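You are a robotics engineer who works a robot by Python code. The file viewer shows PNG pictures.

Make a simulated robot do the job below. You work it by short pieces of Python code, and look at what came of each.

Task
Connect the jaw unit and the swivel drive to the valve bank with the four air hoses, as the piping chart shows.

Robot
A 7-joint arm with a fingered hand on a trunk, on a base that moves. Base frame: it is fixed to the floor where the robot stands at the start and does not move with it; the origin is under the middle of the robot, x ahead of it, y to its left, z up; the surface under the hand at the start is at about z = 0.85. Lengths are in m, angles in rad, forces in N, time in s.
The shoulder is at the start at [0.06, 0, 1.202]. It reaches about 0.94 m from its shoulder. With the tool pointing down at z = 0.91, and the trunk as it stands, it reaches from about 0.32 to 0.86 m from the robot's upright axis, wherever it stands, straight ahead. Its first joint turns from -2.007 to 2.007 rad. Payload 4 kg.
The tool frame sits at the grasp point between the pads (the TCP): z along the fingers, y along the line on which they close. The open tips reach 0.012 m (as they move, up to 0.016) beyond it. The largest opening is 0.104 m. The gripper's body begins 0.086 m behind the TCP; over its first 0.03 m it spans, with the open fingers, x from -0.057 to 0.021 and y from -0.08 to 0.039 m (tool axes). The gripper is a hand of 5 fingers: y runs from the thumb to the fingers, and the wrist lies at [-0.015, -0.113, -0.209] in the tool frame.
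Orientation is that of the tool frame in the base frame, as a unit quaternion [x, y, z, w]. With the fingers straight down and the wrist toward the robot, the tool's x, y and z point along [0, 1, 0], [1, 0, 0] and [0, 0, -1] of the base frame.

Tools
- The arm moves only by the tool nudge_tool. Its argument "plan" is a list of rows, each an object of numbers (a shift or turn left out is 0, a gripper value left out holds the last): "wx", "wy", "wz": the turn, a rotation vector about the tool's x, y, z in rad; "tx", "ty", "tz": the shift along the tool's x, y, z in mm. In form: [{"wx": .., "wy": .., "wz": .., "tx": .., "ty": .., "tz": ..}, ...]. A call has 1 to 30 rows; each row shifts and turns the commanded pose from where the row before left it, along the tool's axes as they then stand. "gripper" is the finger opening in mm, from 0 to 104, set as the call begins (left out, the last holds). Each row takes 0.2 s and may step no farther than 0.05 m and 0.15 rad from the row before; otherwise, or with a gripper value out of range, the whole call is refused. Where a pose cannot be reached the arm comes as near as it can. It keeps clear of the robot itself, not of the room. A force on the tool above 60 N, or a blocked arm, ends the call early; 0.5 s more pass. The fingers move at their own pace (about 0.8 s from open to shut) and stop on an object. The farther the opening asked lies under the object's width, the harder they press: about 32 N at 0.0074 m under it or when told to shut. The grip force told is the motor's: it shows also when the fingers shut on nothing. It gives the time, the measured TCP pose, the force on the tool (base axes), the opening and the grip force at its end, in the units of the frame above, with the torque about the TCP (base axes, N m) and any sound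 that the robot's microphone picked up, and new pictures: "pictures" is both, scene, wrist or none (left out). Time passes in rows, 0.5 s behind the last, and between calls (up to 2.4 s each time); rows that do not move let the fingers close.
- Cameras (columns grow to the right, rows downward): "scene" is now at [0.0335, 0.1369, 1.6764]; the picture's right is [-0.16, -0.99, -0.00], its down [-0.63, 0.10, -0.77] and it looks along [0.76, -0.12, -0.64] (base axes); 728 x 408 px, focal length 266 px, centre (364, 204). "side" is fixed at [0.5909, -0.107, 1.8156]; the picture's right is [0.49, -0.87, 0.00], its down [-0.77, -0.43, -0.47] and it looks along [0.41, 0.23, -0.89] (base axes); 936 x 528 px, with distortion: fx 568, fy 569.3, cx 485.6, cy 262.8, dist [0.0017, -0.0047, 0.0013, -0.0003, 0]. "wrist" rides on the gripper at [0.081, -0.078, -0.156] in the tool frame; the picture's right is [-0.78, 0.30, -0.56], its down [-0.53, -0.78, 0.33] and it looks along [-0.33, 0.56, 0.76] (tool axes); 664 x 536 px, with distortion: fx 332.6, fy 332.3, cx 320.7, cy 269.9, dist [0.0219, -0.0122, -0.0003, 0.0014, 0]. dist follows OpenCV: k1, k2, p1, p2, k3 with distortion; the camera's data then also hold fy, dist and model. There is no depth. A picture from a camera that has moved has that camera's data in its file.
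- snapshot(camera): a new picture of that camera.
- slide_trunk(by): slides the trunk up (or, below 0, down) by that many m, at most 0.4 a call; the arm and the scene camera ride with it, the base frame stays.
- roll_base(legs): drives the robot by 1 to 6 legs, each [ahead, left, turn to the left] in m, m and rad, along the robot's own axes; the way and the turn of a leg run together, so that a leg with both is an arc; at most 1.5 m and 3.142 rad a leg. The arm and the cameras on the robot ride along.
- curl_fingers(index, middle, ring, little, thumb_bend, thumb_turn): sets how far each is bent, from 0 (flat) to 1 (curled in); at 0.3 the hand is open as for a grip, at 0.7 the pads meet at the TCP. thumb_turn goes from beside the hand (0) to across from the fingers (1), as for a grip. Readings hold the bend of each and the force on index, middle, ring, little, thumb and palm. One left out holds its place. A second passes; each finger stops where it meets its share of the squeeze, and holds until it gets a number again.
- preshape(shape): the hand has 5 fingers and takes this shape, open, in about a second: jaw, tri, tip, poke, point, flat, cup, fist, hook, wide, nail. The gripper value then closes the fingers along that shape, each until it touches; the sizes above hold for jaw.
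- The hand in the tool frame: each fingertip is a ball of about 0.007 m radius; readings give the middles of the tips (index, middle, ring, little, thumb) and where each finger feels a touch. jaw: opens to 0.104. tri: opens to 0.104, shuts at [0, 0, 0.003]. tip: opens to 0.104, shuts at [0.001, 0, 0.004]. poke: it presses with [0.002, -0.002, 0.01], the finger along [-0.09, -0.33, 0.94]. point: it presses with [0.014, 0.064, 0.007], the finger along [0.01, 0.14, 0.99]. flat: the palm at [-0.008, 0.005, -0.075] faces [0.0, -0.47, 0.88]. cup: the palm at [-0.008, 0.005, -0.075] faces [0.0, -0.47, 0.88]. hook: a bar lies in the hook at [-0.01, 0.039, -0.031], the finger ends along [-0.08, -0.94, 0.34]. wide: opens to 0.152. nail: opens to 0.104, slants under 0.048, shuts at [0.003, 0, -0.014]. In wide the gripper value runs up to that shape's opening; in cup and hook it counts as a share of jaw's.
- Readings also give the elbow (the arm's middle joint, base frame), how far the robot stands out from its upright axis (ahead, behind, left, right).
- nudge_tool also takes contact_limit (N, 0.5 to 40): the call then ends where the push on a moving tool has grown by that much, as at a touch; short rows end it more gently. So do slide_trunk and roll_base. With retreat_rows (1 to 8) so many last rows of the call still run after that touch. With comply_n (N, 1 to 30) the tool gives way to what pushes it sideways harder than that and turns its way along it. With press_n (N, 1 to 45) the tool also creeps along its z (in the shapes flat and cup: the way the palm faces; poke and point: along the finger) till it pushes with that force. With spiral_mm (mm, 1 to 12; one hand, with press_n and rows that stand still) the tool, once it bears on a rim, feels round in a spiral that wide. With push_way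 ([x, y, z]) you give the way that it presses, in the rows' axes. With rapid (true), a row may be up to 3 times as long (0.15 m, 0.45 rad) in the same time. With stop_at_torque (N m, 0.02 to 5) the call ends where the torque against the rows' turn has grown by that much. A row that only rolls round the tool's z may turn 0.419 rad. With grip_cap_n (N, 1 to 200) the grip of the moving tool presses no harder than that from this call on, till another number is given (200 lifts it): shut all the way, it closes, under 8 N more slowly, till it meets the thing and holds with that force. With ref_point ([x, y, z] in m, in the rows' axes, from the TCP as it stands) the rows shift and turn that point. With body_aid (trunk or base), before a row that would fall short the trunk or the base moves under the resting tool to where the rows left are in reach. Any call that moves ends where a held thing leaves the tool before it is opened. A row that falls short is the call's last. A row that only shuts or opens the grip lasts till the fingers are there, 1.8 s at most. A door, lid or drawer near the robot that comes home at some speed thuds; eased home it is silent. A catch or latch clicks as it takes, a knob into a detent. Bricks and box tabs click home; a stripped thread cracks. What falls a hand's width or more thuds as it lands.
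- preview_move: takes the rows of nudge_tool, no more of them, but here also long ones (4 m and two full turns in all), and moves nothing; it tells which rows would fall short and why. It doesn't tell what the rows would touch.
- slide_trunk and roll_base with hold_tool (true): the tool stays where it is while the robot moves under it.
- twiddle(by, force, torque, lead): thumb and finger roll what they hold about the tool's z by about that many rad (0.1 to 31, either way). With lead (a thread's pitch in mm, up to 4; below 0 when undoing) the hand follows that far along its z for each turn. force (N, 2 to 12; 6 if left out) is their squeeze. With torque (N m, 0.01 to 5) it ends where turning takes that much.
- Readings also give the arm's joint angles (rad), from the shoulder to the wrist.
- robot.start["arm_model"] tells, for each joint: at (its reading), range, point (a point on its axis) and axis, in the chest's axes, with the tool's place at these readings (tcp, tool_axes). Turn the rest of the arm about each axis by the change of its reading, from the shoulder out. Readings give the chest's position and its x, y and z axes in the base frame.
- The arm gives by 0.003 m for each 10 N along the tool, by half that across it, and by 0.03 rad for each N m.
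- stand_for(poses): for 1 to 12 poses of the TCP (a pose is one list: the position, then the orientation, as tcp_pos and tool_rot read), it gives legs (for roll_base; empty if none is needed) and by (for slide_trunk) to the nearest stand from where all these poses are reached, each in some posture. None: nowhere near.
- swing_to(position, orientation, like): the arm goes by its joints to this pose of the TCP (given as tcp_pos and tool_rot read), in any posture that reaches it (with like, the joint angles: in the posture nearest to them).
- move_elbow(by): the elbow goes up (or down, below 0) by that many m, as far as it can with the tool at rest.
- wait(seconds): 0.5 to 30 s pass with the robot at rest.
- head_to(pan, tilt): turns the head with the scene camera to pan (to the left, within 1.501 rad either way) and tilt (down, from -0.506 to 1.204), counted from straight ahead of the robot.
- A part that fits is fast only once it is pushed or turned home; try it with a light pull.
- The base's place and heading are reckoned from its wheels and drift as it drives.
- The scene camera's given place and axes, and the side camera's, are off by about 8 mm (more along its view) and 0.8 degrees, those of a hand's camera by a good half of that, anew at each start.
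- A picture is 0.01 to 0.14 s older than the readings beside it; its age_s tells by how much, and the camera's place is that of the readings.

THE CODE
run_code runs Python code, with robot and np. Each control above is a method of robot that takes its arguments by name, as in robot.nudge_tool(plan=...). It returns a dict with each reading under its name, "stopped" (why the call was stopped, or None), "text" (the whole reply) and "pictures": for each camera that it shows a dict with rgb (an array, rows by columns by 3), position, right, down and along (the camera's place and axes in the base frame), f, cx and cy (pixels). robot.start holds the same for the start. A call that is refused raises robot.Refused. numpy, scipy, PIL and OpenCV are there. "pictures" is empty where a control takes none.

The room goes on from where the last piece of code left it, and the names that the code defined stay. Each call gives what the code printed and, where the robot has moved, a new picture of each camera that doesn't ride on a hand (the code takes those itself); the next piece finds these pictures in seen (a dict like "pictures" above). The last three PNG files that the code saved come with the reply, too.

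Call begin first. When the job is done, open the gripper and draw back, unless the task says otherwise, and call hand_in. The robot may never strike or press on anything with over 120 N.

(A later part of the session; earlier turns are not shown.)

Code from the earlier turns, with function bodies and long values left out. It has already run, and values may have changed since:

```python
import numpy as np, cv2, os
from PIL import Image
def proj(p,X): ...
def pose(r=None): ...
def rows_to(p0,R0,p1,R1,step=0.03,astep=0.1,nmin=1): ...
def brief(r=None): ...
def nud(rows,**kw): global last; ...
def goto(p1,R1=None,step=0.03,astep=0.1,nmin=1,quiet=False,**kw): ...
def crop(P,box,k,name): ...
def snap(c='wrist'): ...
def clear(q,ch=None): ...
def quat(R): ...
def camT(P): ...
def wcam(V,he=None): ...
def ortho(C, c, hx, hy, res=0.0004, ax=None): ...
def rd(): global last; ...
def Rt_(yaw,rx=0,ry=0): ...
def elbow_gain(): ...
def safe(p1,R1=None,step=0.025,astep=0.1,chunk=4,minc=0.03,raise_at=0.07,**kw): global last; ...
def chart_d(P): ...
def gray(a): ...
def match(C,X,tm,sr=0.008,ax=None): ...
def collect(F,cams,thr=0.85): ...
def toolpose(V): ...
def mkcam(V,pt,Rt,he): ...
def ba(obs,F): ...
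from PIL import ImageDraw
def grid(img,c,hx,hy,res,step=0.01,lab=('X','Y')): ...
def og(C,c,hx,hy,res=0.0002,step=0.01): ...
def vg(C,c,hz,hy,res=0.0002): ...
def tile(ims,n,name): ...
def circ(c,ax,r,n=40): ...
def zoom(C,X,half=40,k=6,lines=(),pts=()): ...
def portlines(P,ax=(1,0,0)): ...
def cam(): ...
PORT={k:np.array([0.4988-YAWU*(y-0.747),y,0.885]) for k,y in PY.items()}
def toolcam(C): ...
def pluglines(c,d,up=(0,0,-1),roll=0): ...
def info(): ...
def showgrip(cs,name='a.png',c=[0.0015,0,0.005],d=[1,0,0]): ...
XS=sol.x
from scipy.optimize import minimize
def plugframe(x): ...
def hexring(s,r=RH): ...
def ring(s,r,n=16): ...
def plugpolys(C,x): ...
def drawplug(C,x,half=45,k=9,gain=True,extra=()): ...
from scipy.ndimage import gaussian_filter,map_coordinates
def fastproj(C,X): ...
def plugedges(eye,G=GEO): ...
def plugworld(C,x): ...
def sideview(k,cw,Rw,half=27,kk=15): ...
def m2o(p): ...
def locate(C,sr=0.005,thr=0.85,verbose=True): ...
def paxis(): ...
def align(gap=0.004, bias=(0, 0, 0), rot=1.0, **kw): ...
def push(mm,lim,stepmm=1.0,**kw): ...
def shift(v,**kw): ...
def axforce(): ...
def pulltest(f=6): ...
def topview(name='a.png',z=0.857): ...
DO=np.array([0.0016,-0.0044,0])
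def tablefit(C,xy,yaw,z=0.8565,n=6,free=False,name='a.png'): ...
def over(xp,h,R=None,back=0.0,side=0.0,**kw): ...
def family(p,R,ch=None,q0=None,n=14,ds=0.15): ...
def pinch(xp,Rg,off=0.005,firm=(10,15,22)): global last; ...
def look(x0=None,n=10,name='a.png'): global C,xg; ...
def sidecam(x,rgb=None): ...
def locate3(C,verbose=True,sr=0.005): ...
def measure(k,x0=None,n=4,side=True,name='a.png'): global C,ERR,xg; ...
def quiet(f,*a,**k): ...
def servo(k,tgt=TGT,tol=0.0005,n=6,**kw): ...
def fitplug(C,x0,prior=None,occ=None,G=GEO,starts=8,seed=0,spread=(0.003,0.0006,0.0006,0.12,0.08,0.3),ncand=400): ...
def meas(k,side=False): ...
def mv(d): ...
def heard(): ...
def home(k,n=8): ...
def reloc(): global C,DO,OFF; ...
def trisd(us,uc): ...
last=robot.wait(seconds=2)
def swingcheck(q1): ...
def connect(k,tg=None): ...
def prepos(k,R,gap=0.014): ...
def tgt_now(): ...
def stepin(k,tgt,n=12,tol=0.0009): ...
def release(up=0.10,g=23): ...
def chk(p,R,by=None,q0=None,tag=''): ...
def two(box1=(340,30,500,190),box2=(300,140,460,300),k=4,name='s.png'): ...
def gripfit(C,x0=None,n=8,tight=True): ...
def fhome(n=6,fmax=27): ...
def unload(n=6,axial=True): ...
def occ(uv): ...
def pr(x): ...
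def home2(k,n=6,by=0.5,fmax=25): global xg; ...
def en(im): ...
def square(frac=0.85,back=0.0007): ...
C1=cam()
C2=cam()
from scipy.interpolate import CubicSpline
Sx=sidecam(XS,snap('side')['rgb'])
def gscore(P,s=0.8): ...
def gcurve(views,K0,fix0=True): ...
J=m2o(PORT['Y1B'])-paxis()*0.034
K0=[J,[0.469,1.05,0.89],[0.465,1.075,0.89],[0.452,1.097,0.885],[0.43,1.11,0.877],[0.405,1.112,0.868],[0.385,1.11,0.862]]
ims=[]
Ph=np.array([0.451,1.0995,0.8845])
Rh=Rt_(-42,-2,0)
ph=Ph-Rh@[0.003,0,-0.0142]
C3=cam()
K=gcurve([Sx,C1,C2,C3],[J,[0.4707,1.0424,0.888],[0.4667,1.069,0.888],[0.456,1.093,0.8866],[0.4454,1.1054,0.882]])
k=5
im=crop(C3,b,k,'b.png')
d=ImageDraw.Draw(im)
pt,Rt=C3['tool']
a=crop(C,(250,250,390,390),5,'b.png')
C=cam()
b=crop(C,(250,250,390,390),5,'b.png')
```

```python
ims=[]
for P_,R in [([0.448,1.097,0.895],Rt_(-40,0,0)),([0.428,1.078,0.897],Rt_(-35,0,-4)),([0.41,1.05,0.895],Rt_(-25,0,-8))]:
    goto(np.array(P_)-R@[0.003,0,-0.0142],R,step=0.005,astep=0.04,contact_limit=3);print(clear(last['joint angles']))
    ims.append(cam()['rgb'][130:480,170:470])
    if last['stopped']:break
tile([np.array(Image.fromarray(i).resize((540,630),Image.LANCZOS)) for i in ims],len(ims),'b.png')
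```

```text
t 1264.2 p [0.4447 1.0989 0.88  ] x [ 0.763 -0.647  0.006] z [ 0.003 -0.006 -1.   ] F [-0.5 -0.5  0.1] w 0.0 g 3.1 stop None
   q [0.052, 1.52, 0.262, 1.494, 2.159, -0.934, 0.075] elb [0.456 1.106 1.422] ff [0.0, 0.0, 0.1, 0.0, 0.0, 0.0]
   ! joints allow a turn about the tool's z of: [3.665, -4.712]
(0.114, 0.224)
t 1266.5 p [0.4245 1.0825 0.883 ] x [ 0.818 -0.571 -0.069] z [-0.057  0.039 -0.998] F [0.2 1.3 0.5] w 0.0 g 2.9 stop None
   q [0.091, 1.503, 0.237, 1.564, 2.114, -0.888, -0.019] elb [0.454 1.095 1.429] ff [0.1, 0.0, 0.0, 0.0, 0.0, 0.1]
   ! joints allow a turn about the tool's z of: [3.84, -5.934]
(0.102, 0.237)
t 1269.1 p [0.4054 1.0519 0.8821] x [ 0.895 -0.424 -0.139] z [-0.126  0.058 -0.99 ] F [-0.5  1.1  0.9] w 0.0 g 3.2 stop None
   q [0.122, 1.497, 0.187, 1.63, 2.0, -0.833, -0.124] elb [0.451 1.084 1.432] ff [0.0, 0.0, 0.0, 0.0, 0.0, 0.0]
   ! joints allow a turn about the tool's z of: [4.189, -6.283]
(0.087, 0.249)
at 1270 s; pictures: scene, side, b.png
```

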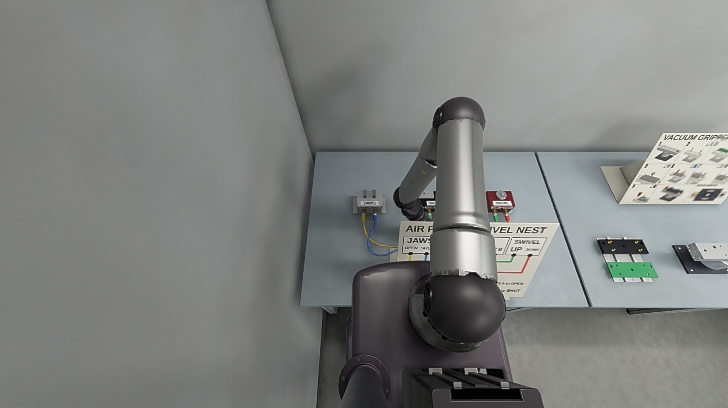

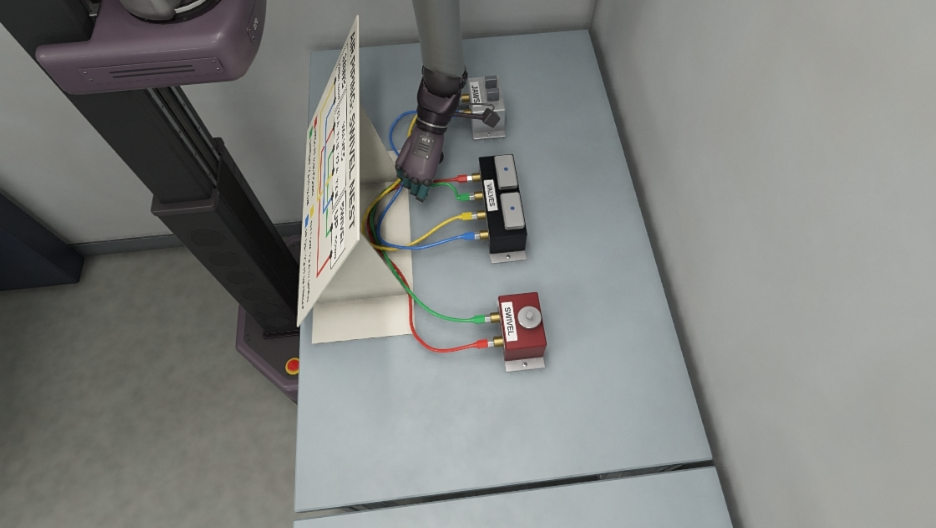

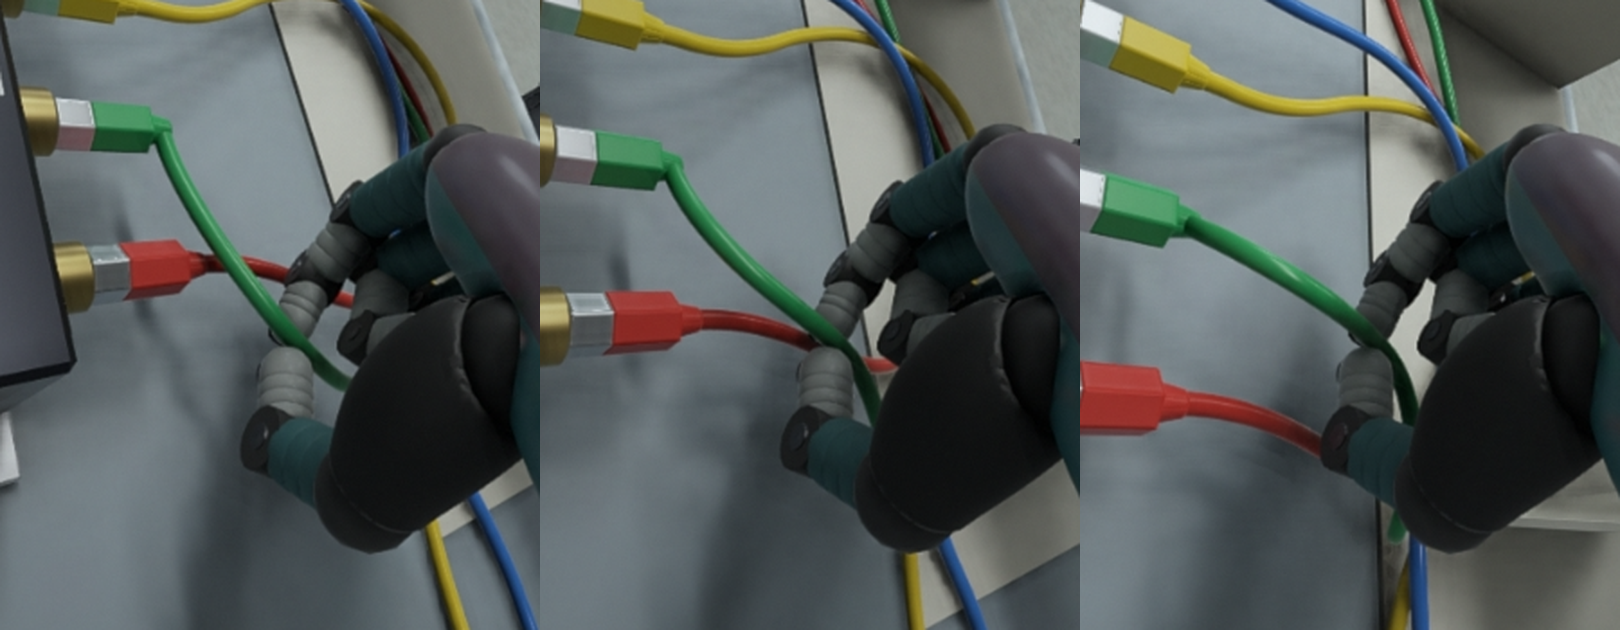

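```python
R=Rt_(-20,0,-10)
goto(np.array([0.403,1.025,0.893])-R@[0.003,0,-0.0142],R,step=0.005,astep=0.04,contact_limit=3);print(clear(last['joint angles']))
C=cam();a=crop(C,(140,130,470,530),2,'b.png');b=crop(snap('side'),(350,130,482,290),5,'b.png');tile([np.array(a),np.array(b)],2,'b.png')
```

```text
t 1271.8 p [0.3979 1.0256 0.8796] x [ 0.928 -0.333 -0.168] z [-0.158  0.058 -0.986] F [0.3 0.4 0.3] w 0.0 g 3.1 stop None
   q [0.145, 1.496, 0.141, 1.658, 1.92, -0.789, -0.18] elb [0.447 1.076 1.437] ff [0.0, 0.0, 0.1, 0.1, 0.0, 0.0]
   ! joints allow a turn about the tool's z of: [4.363, -6.283]
(0.08, 0.256)
at 1272 s; pictures: scene, side, b.png
```

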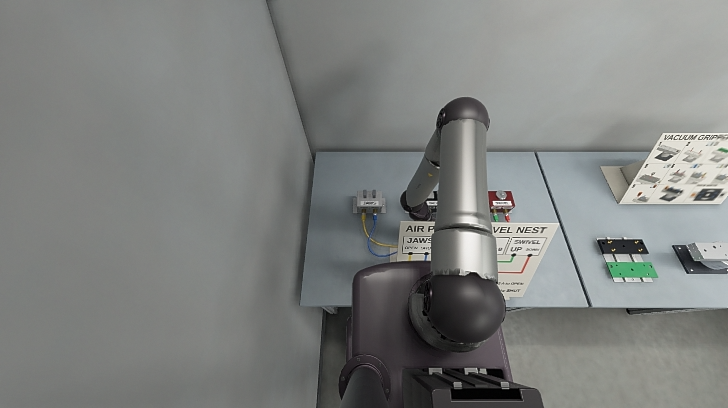

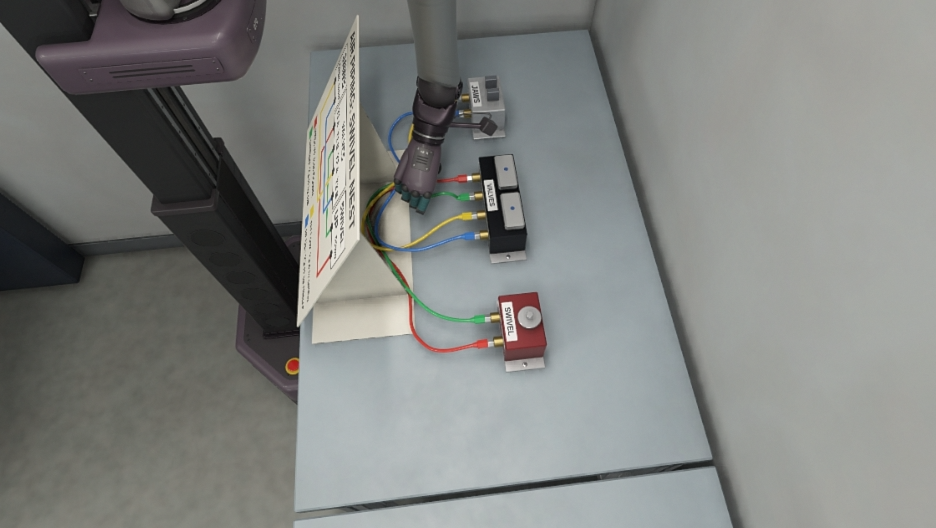

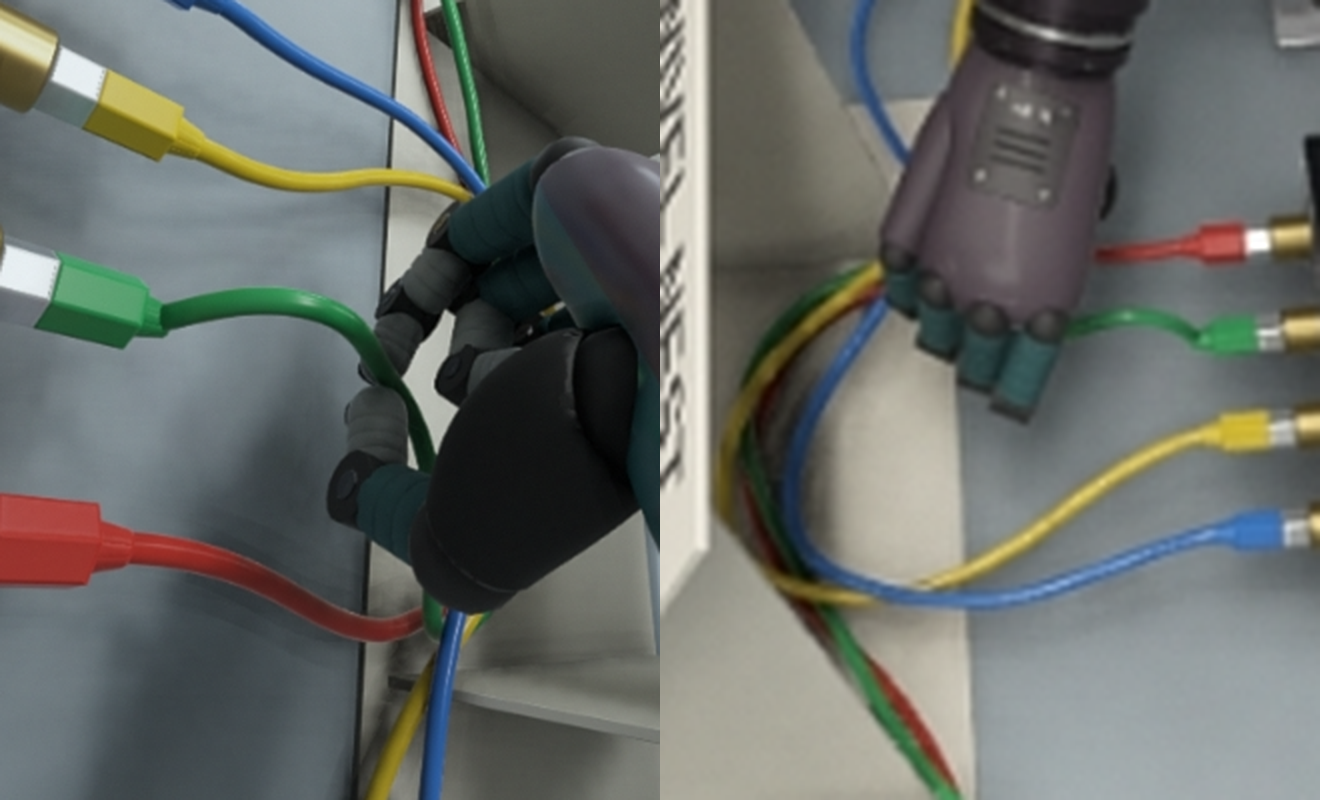

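```python
R=Rt_(-20,0,-10)
goto(np.array([0.398,1.03,0.877])-R@[0.003,0,-0.0142],R,step=0.004,astep=0.04,contact_limit=3)
nud([{}]*5,gripper=34,grip_cap_n=200);brief()
ims=[cam()['rgb'][130:530,140:470]]
p,_=pose();goto(p+[0.004,0.008,0.02],R,step=0.004,contact_limit=2);ims.append(cam()['rgb'][130:530,140:470])
if not last['stopped']:
    p,_=pose();goto(p+[0.006,0.0,0.025],R,step=0.005,contact_limit=2);ims.append(cam()['rgb'][130:530,140:470])
tile([np.array(Image.fromarray(i).resize((495,600),Image.LANCZOS)) for i in ims],len(ims),'b.png')
```

```text
t 1273.8 p [0.3922 1.0329 0.8634] x [ 0.926 -0.334 -0.177] z [-0.168  0.057 -0.984] F [ 0.2 -0.   0.4] w 0.0 g 3.4 stop None
   q [0.133, 1.546, 0.145, 1.621, 1.92, -0.792, -0.169] elb [0.452 1.082 1.416] ff [0.1, 0.1, 0.0, 0.0, 0.0, 0.1]
   ! joints allow a turn about the tool's z of: [4.363, -6.283]
t 1275.5 p [0.3923 1.0328 0.8633] x [ 0.926 -0.334 -0.177] z [-0.168  0.057 -0.984] F [-0.3 -0.4 -0.2] w 0.0339 g 0.2 stop None
   q [0.133, 1.546, 0.145, 1.621, 1.92, -0.792, -0.169] elb [0.452 1.082 1.416] ff [0.1, 0.0, 0.0, 0.0, 0.1, 0.0]
   ! mean force: [-0.04, 0.07, 0.07]
   ! joints allow a turn about the tool's z of: [4.363, -6.283]
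t 1277.8 p [0.3969 1.0403 0.883 ] x [ 0.923 -0.337 -0.184] z [-0.172  0.066 -0.983] F [ 0.3 -1.1  0.8] w 0.0339 g 0.1 stop None
   q [0.127, 1.47, 0.157, 1.677, 1.963, -0.803, -0.194] elb [0.451 1.084 1.438] ff [0.1, 0.1, 0.1, 0.0, 0.1, 0.1]
   ! joints allow a turn about the tool's z of: [4.189, -6.283]
t 1280.4 p [0.4034 1.0401 0.9041] x [ 0.924 -0.344 -0.165] z [-0.156  0.055 -0.986] F [ 1.6 -1.2 -1.5] w 0.0348 g 0.1 stop stopped in row 6: the force on the tool changed by as much as was asked; the commanded pose now lies on the row's line, as far along as the tool got
   q [0.129, 1.408, 0.166, 1.721, 1.97, -0.82, -0.19] elb [0.449 1.082 1.461] ff [0.0, 0.0, 0.1, 0.1, 0.0, 0.1]
   ! joints allow a turn about the tool's z of: [4.189, -6.283]
   ! stopped in row 6: the force on the tool changed by as much as was asked; the commanded pose now lies on the row's line, as far along as the tool got
at 1281 s; pictures: scene, side, b.png
```

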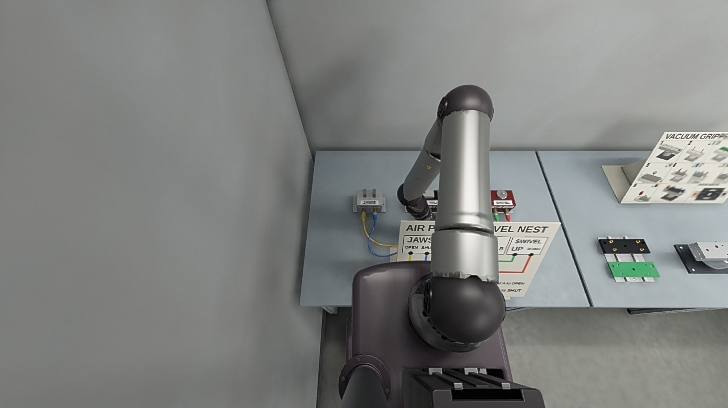

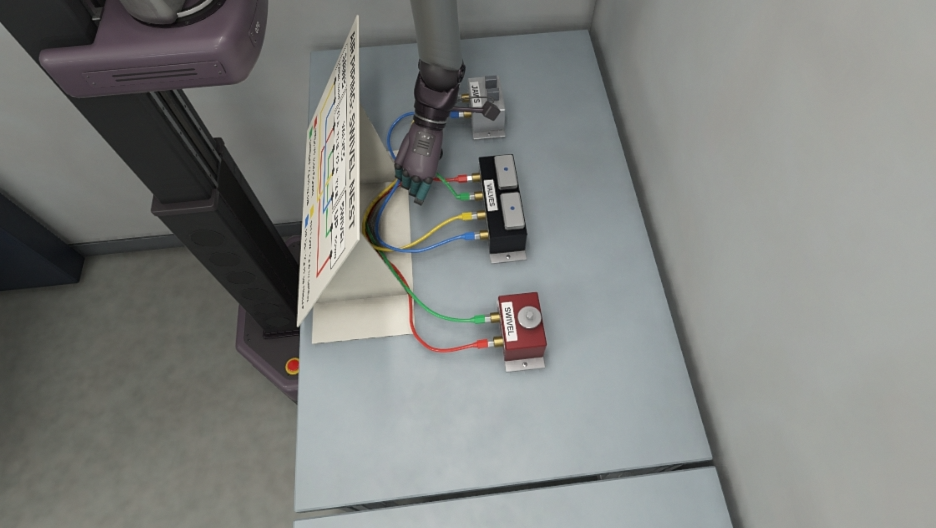

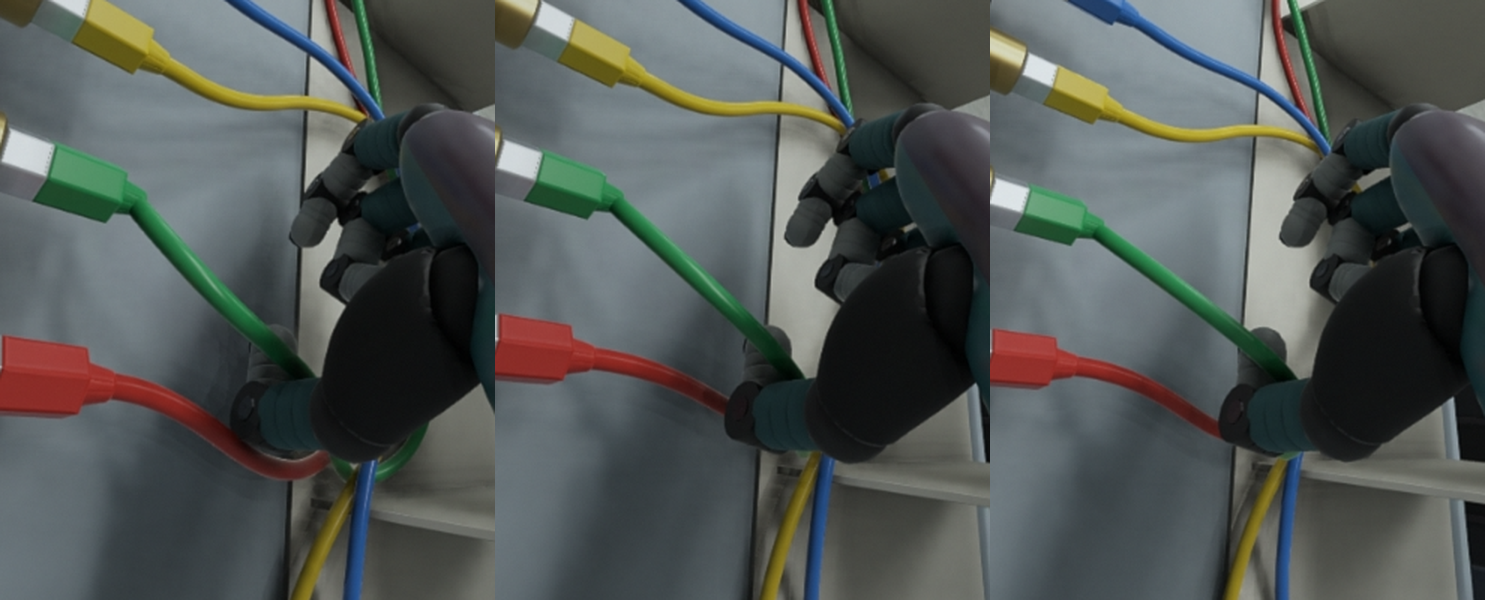

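```python
p,R=pose();goto(p+[0,0,-0.010],R,step=0.004,contact_limit=4)
nud([{}]*4,gripper=52);ims=[cam()['rgb'][130:530,140:470]];info()
nud([{}]*4,gripper=72);ims.append(cam()['rgb'][130:530,140:470]);brief();info()
tile([np.array(Image.fromarray(i).resize((495,600),Image.LANCZOS)) for i in ims],len(ims),'b.png')
```

```text
t 1282.2 p [0.4036 1.0401 0.8949] x [ 0.925 -0.343 -0.164] z [-0.154  0.055 -0.986] F [-0.6  0.1 -0.3] w 0.0349 g 0.0 stop None
   q [0.122, 1.436, 0.164, 1.698, 1.963, -0.813, -0.18] elb [0.451 1.084 1.451] ff [0.1, 0.0, 0.1, 0.0, 0.0, 0.0]
   ! joints allow a turn about the tool's z of: [4.189, -6.283]
   tips [[0.0001, 0.0334, -0.0121], [-0.0083, -0.0047, -0.0474], [-0.0003, -0.0338, -0.0123]] touch None
t 1285.7 p [0.4036 1.0401 0.895 ] x [ 0.926 -0.34  -0.165] z [-0.155  0.057 -0.986] F [-0.4 -0.1  0.7] w 0.0712 g 0.0 stop None
   q [0.122, 1.436, 0.164, 1.7, 1.963, -0.813, -0.18] elb [0.451 1.084 1.451] ff [0.0, 0.1, 0.1, 0.0, 0.1, 0.0]
   ! mean force: [0.04, -0.01, 0.2]
   tips [[0.0, 0.0425, 0.0038], [-0.0083, -0.0047, -0.0474], [0.0007, -0.0434, 0.0025]] touch None
at 1286 s; pictures: scene, side, b.png
```

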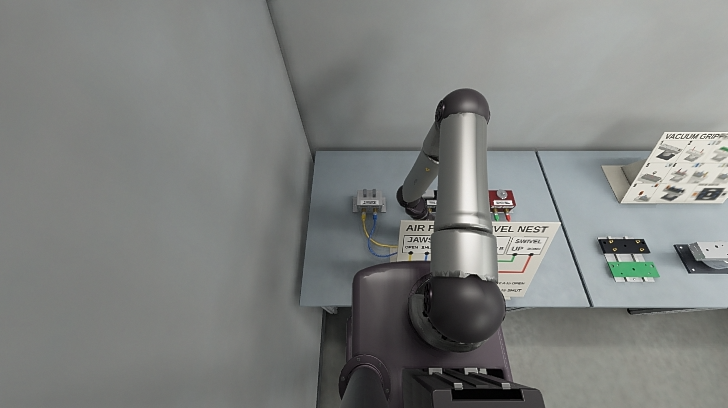

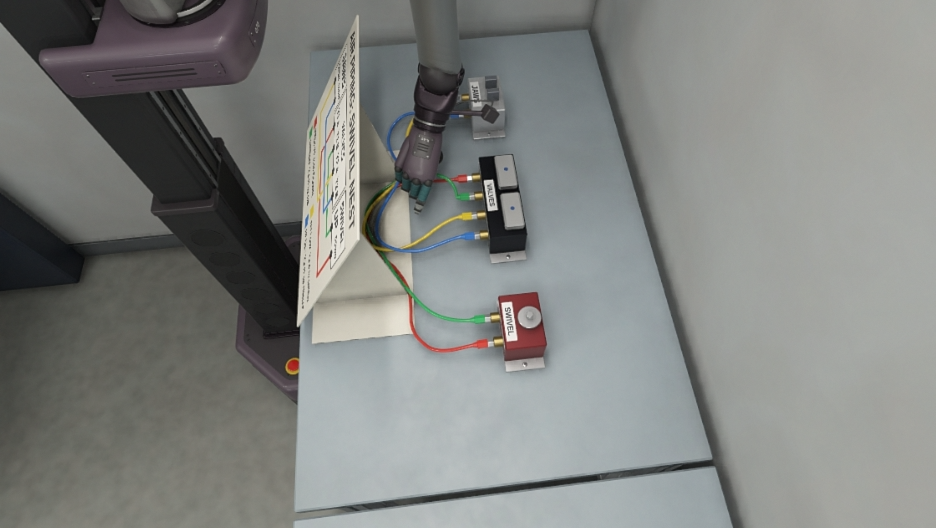

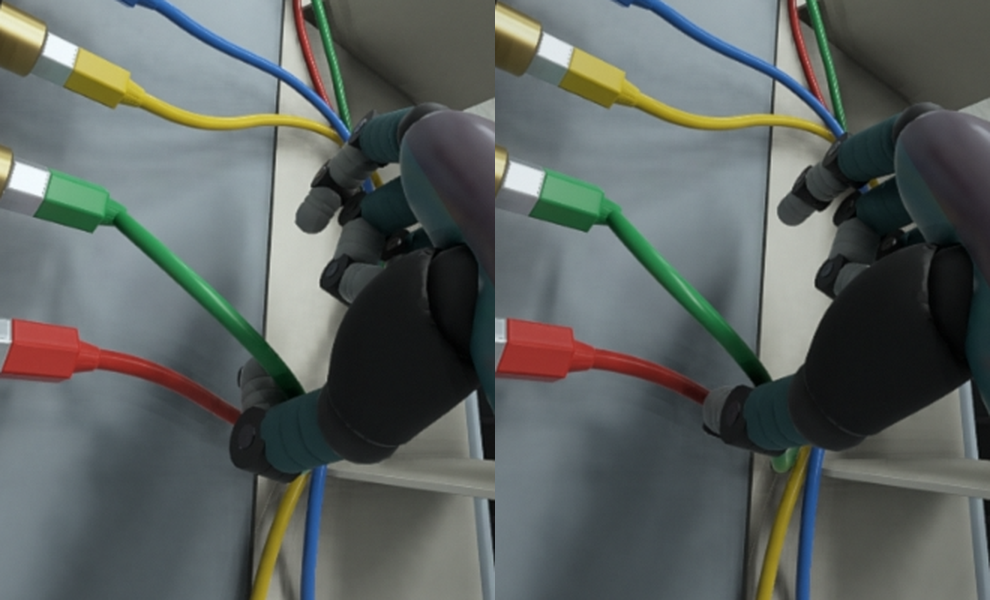

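```python
p,R=pose();goto(p+[0.008,0.004,0.03],R,step=0.005,contact_limit=4);a=cam()['rgb']
if not last['stopped']:
    ok=safe([0.46,1.08,1.02],Rt_(-15,0,-5),step=0.01,chunk=4,minc=0.04,contact_limit=4)
    if ok: ok=safe([0.54,1.20,1.10],Rt_(10,0,0),step=0.02,chunk=4,minc=0.045)
Image.fromarray(np.hstack([a,cam()['rgb']])).save('w.png');topview('top.png')
```

```text
t 1287.6 p [0.4119 1.0448 0.9264] x [ 0.925 -0.343 -0.165] z [-0.156  0.055 -0.986] F [-0.1  0.4 -0.8] w 0.0712 g 0.1 stop None
   q [0.136, 1.351, 0.192, 1.751, 1.99, -0.852, -0.211] elb [0.444 1.081 1.483] ff [0.1, 0.0, 0.0, 0.1, 0.0, 0.0]
   ! joints allow a turn about the tool's z of: [4.189, -6.283]
t 1294.3 p [0.4605 1.0802 1.0219] x [ 0.963 -0.256 -0.088] z [-0.086  0.02  -0.996] F [-0.3 -0.8  0.5] w 0.0712 g 0.0 stop None
   q [0.091, 1.098, 0.288, 1.838, 2.039, -0.976, -0.267] elb [0.416 1.096 1.564] ff [0.0, 0.0, 0.0, 0.0, 0.0, 0.1]
   ! joints allow a turn about the tool's z of: [4.363, -2.443]
   clear [(0.098, 0.231), (0.103, 0.221), (0.108, 0.21)]
t 1298.4 p [0.5396 1.198  1.1001] x [ 0.985  0.173 -0.003] z [-0.003  0.001 -1.   ] F [-0.3 -1.   0.3] w 0.0712 g 0.1 stop None
   q [-0.108, 0.951, 0.407, 1.765, 1.97, -1.093, -0.459] elb [0.389 1.158 1.607] ff [0.1, 0.0, 0.0, 0.0, 0.0, 0.1]
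   ! joints allow a turn about the tool's z of: [4.363, -5.411]
   clear [(0.117, 0.201), (0.135, 0.191), (0.161, 0.183)]
at 1299 s; pictures: scene, side, w.png, top.png
```

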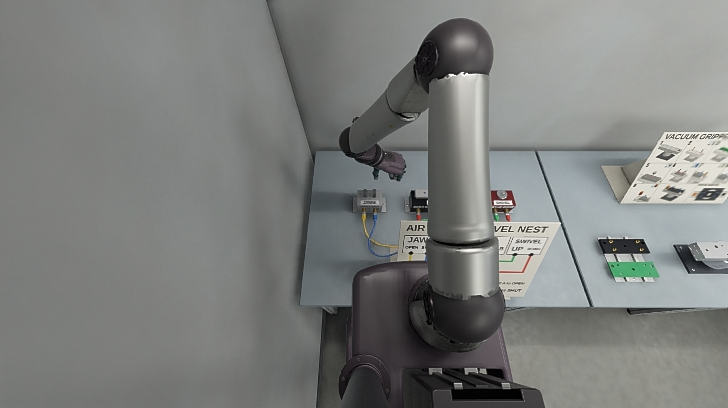

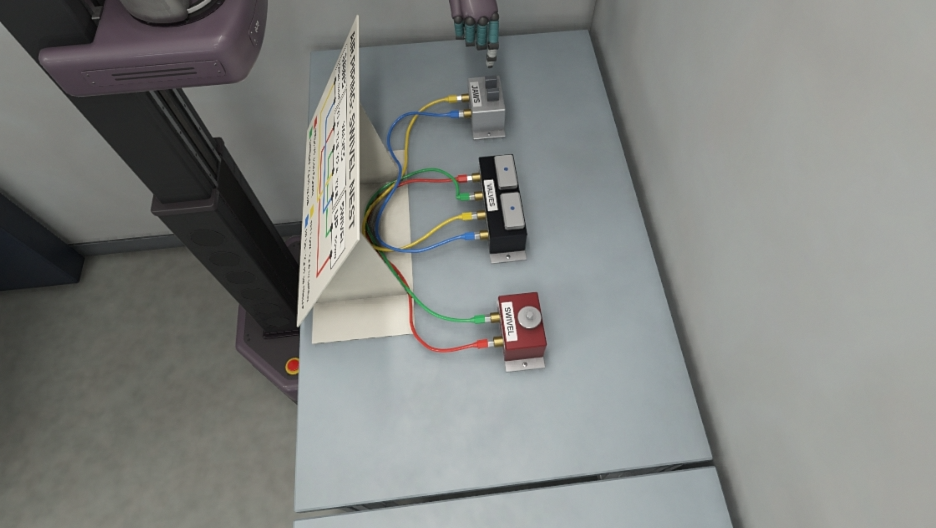

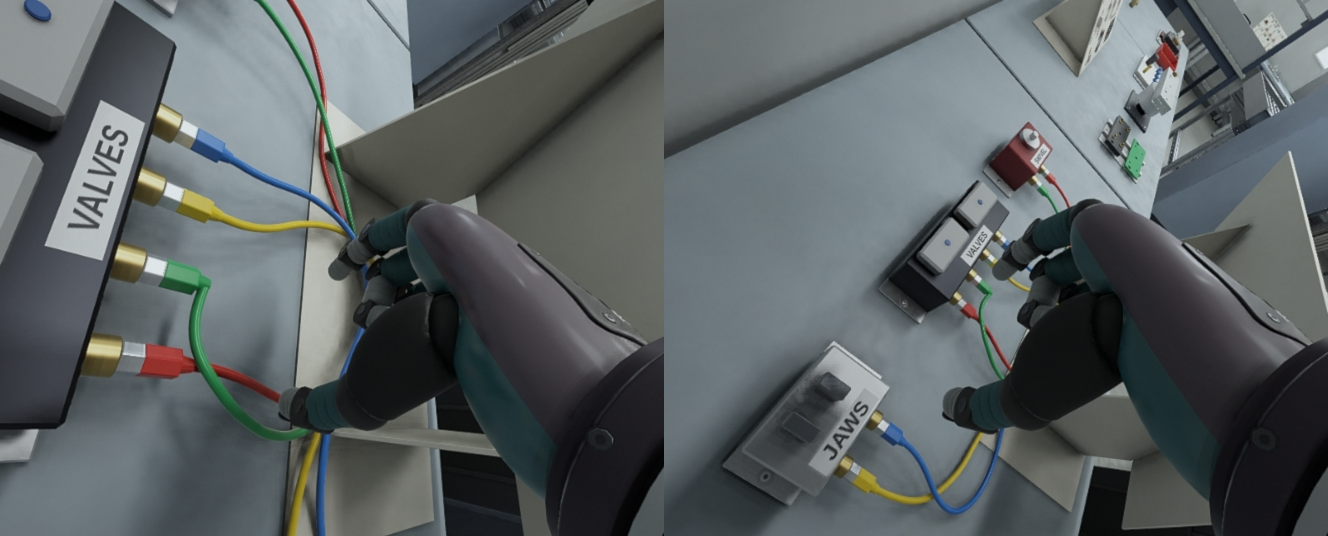

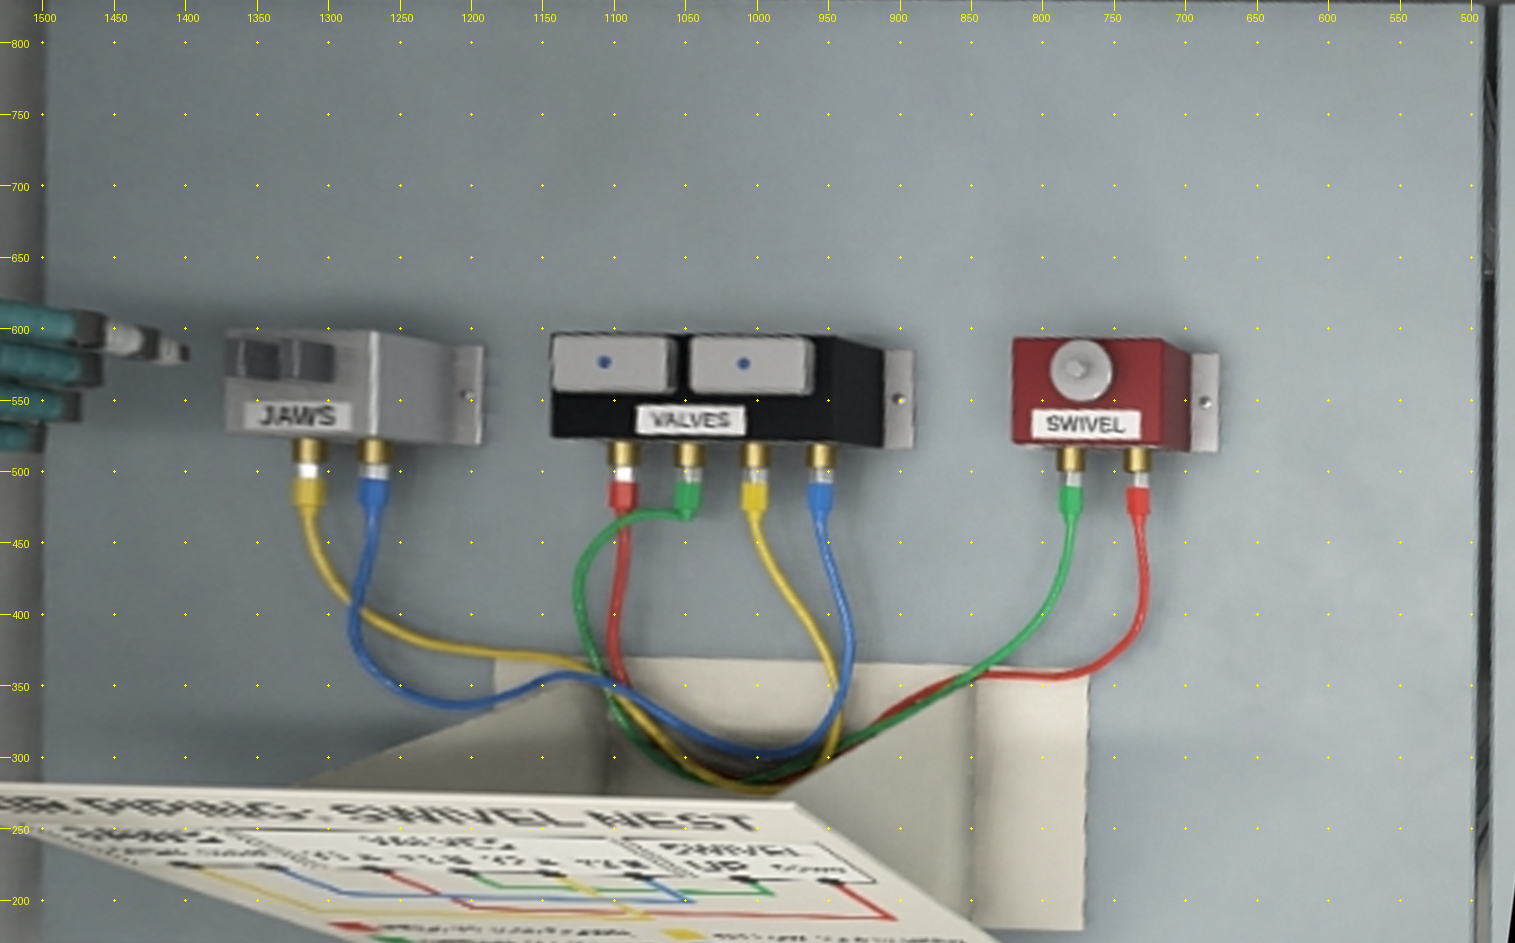

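```python
ok=safe([0.50,1.18,1.36],Rt_(15,0,0),step=0.02,chunk=5,minc=0.045)
last=robot.preshape(shape='jaw');nud([{}]*3,gripper=104)
if ok: ok=safe([0.43,1.18,1.45],Rt_(15,0,0),step=0.02,chunk=5,minc=0.045)
robot.wait(seconds=3);rd();brief()
Sd=snap('side');Sx=sidecam(XS,Sd['rgb'])
ims=[og(Sx,[0.50,y,0.885],0.05,0.105,res=0.00025,step=0.05) for y in (1.265,1.005,0.75)]
Image.fromarray(np.vstack(ims)).save('ports.png')
crop(snap('scene'),(340,180,570,310),6,'chart.png')
```

```text
t 1303.6 p [0.4996 1.1814 1.3575] x [0.965 0.261 0.006] z [ 0.006  0.002 -1.   ] F [-0.3  0.1  0.3] w 0.0712 g 0.1 stop None
   q [0.115, 0.272, 0.63, 1.874, 2.328, -1.333, -1.009] elb [0.199 1.119 1.746] ff [0.0, 0.0, 0.0, 0.1, 0.1, 0.0]
   ! joints allow a turn about the tool's z of: [4.538, -1.047]
   clear [(0.165, 0.197), (0.197, 0.217), (0.245, 0.228)]
t 1307.7 p [0.4307 1.1809 1.4496] x [ 0.966  0.259 -0.007] z [-0.005 -0.006 -1.   ] F [ 0.1 -0.2 -0.2] w 0.1014 g 0.0 stop None
   q [0.155, -0.058, 0.644, 1.888, 2.541, -1.484, -1.246] elb [0.086 1.133 1.753] ff [0.1, 0.0, 0.0, 0.0, 0.1, 0.0]
   ! joints allow a turn about the tool's z of: [1.222, -0.698]
   clear [(0.245, 0.231), (0.245, 0.227)]
t 1311.2 p [0.4306 1.181  1.4495] x [ 0.966  0.259 -0.007] z [-0.005 -0.006 -1.   ] F [ 0.3 -0.5  1. ] w 0.1014 g 0.1 stop None
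   q [0.155, -0.058, 0.644, 1.887, 2.541, -1.484, -1.246] elb [0.086 1.133 1.753] ff [0.0, 0.0, 0.0, 0.1, 0.1, 0.0]
   ! mean force: [0.06, -0.02, 0.26]
at 1311 s; pictures: scene, side, ports.png, chart.png
```

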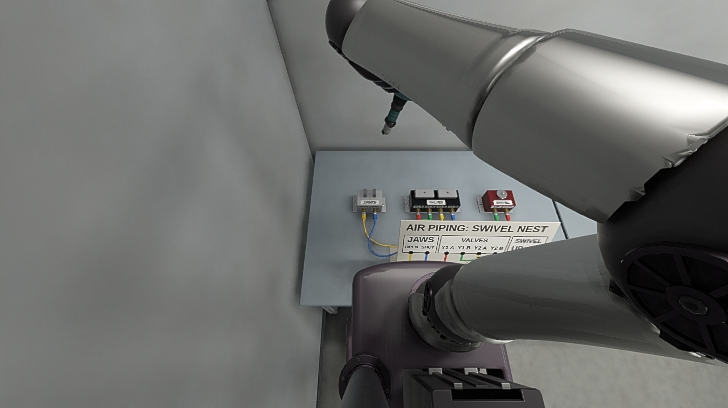

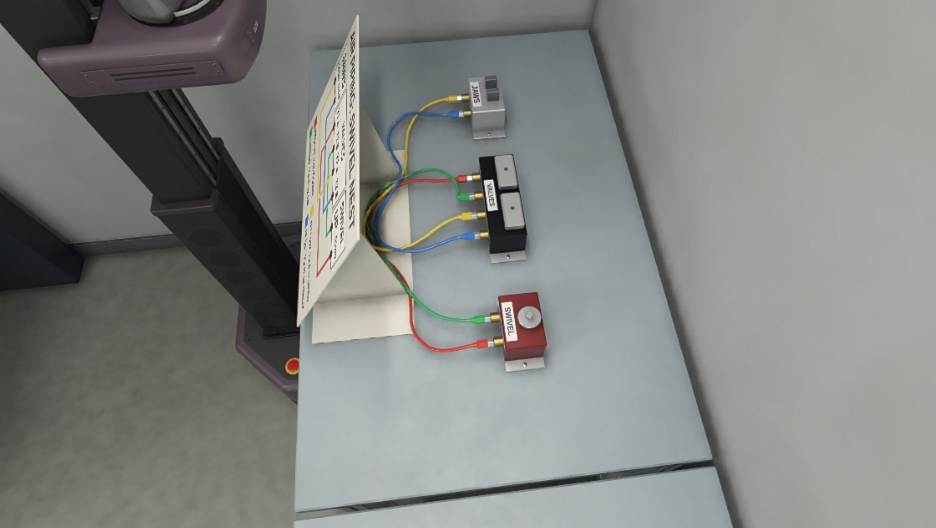

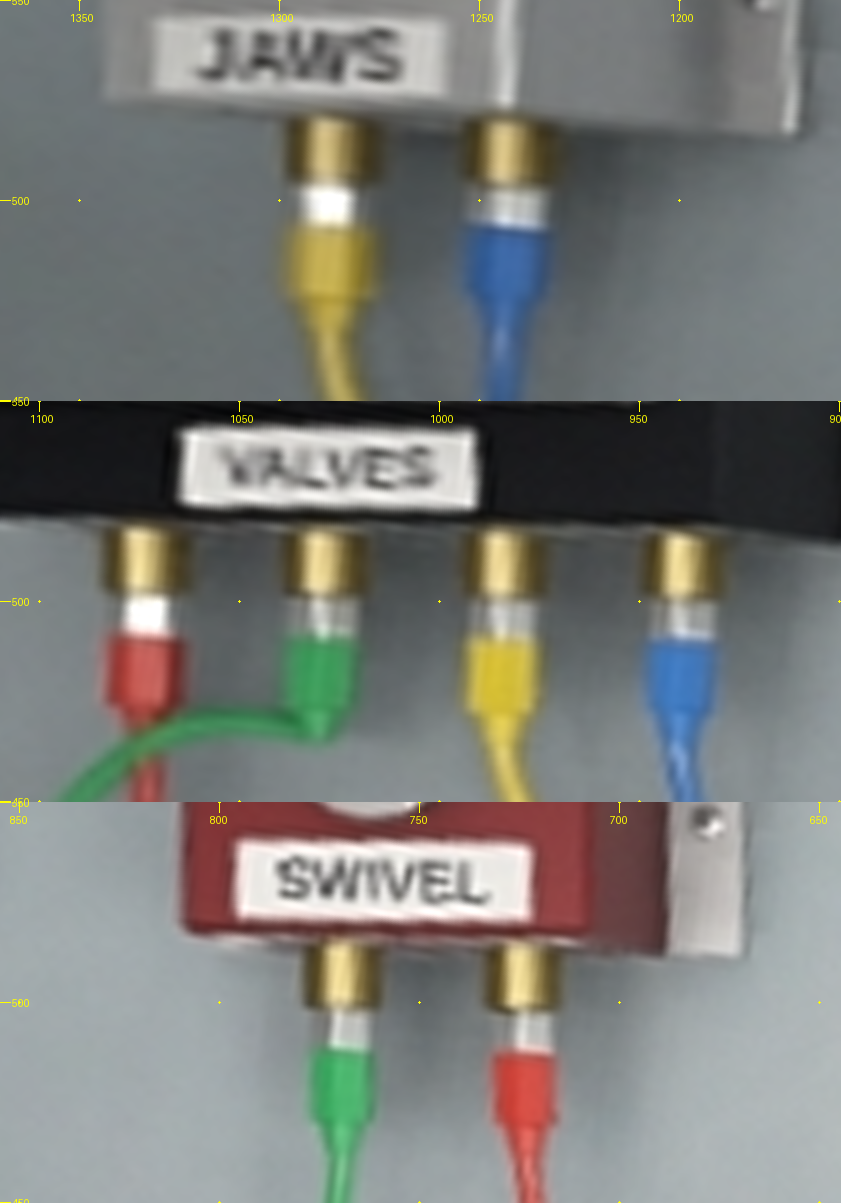

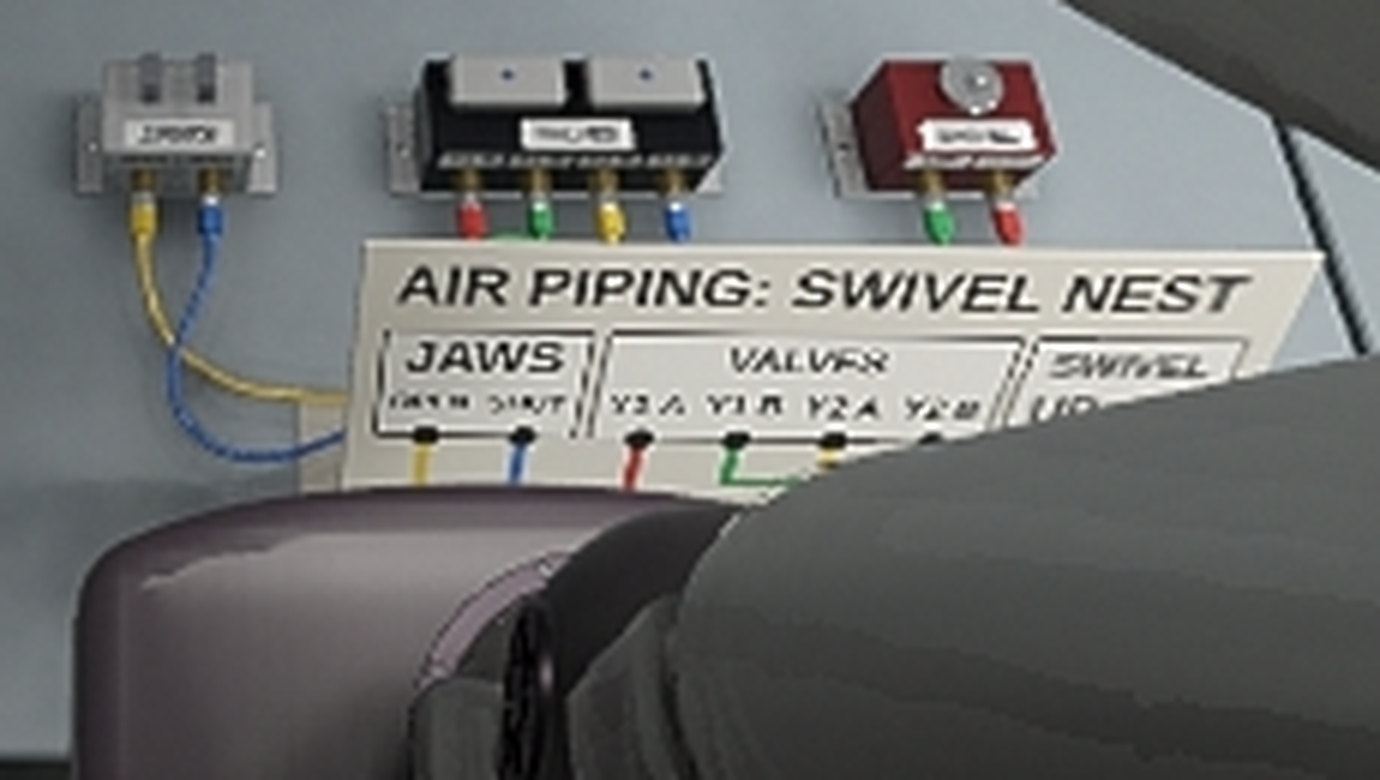

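Request:
hand_in()

```text
Handed in.
```

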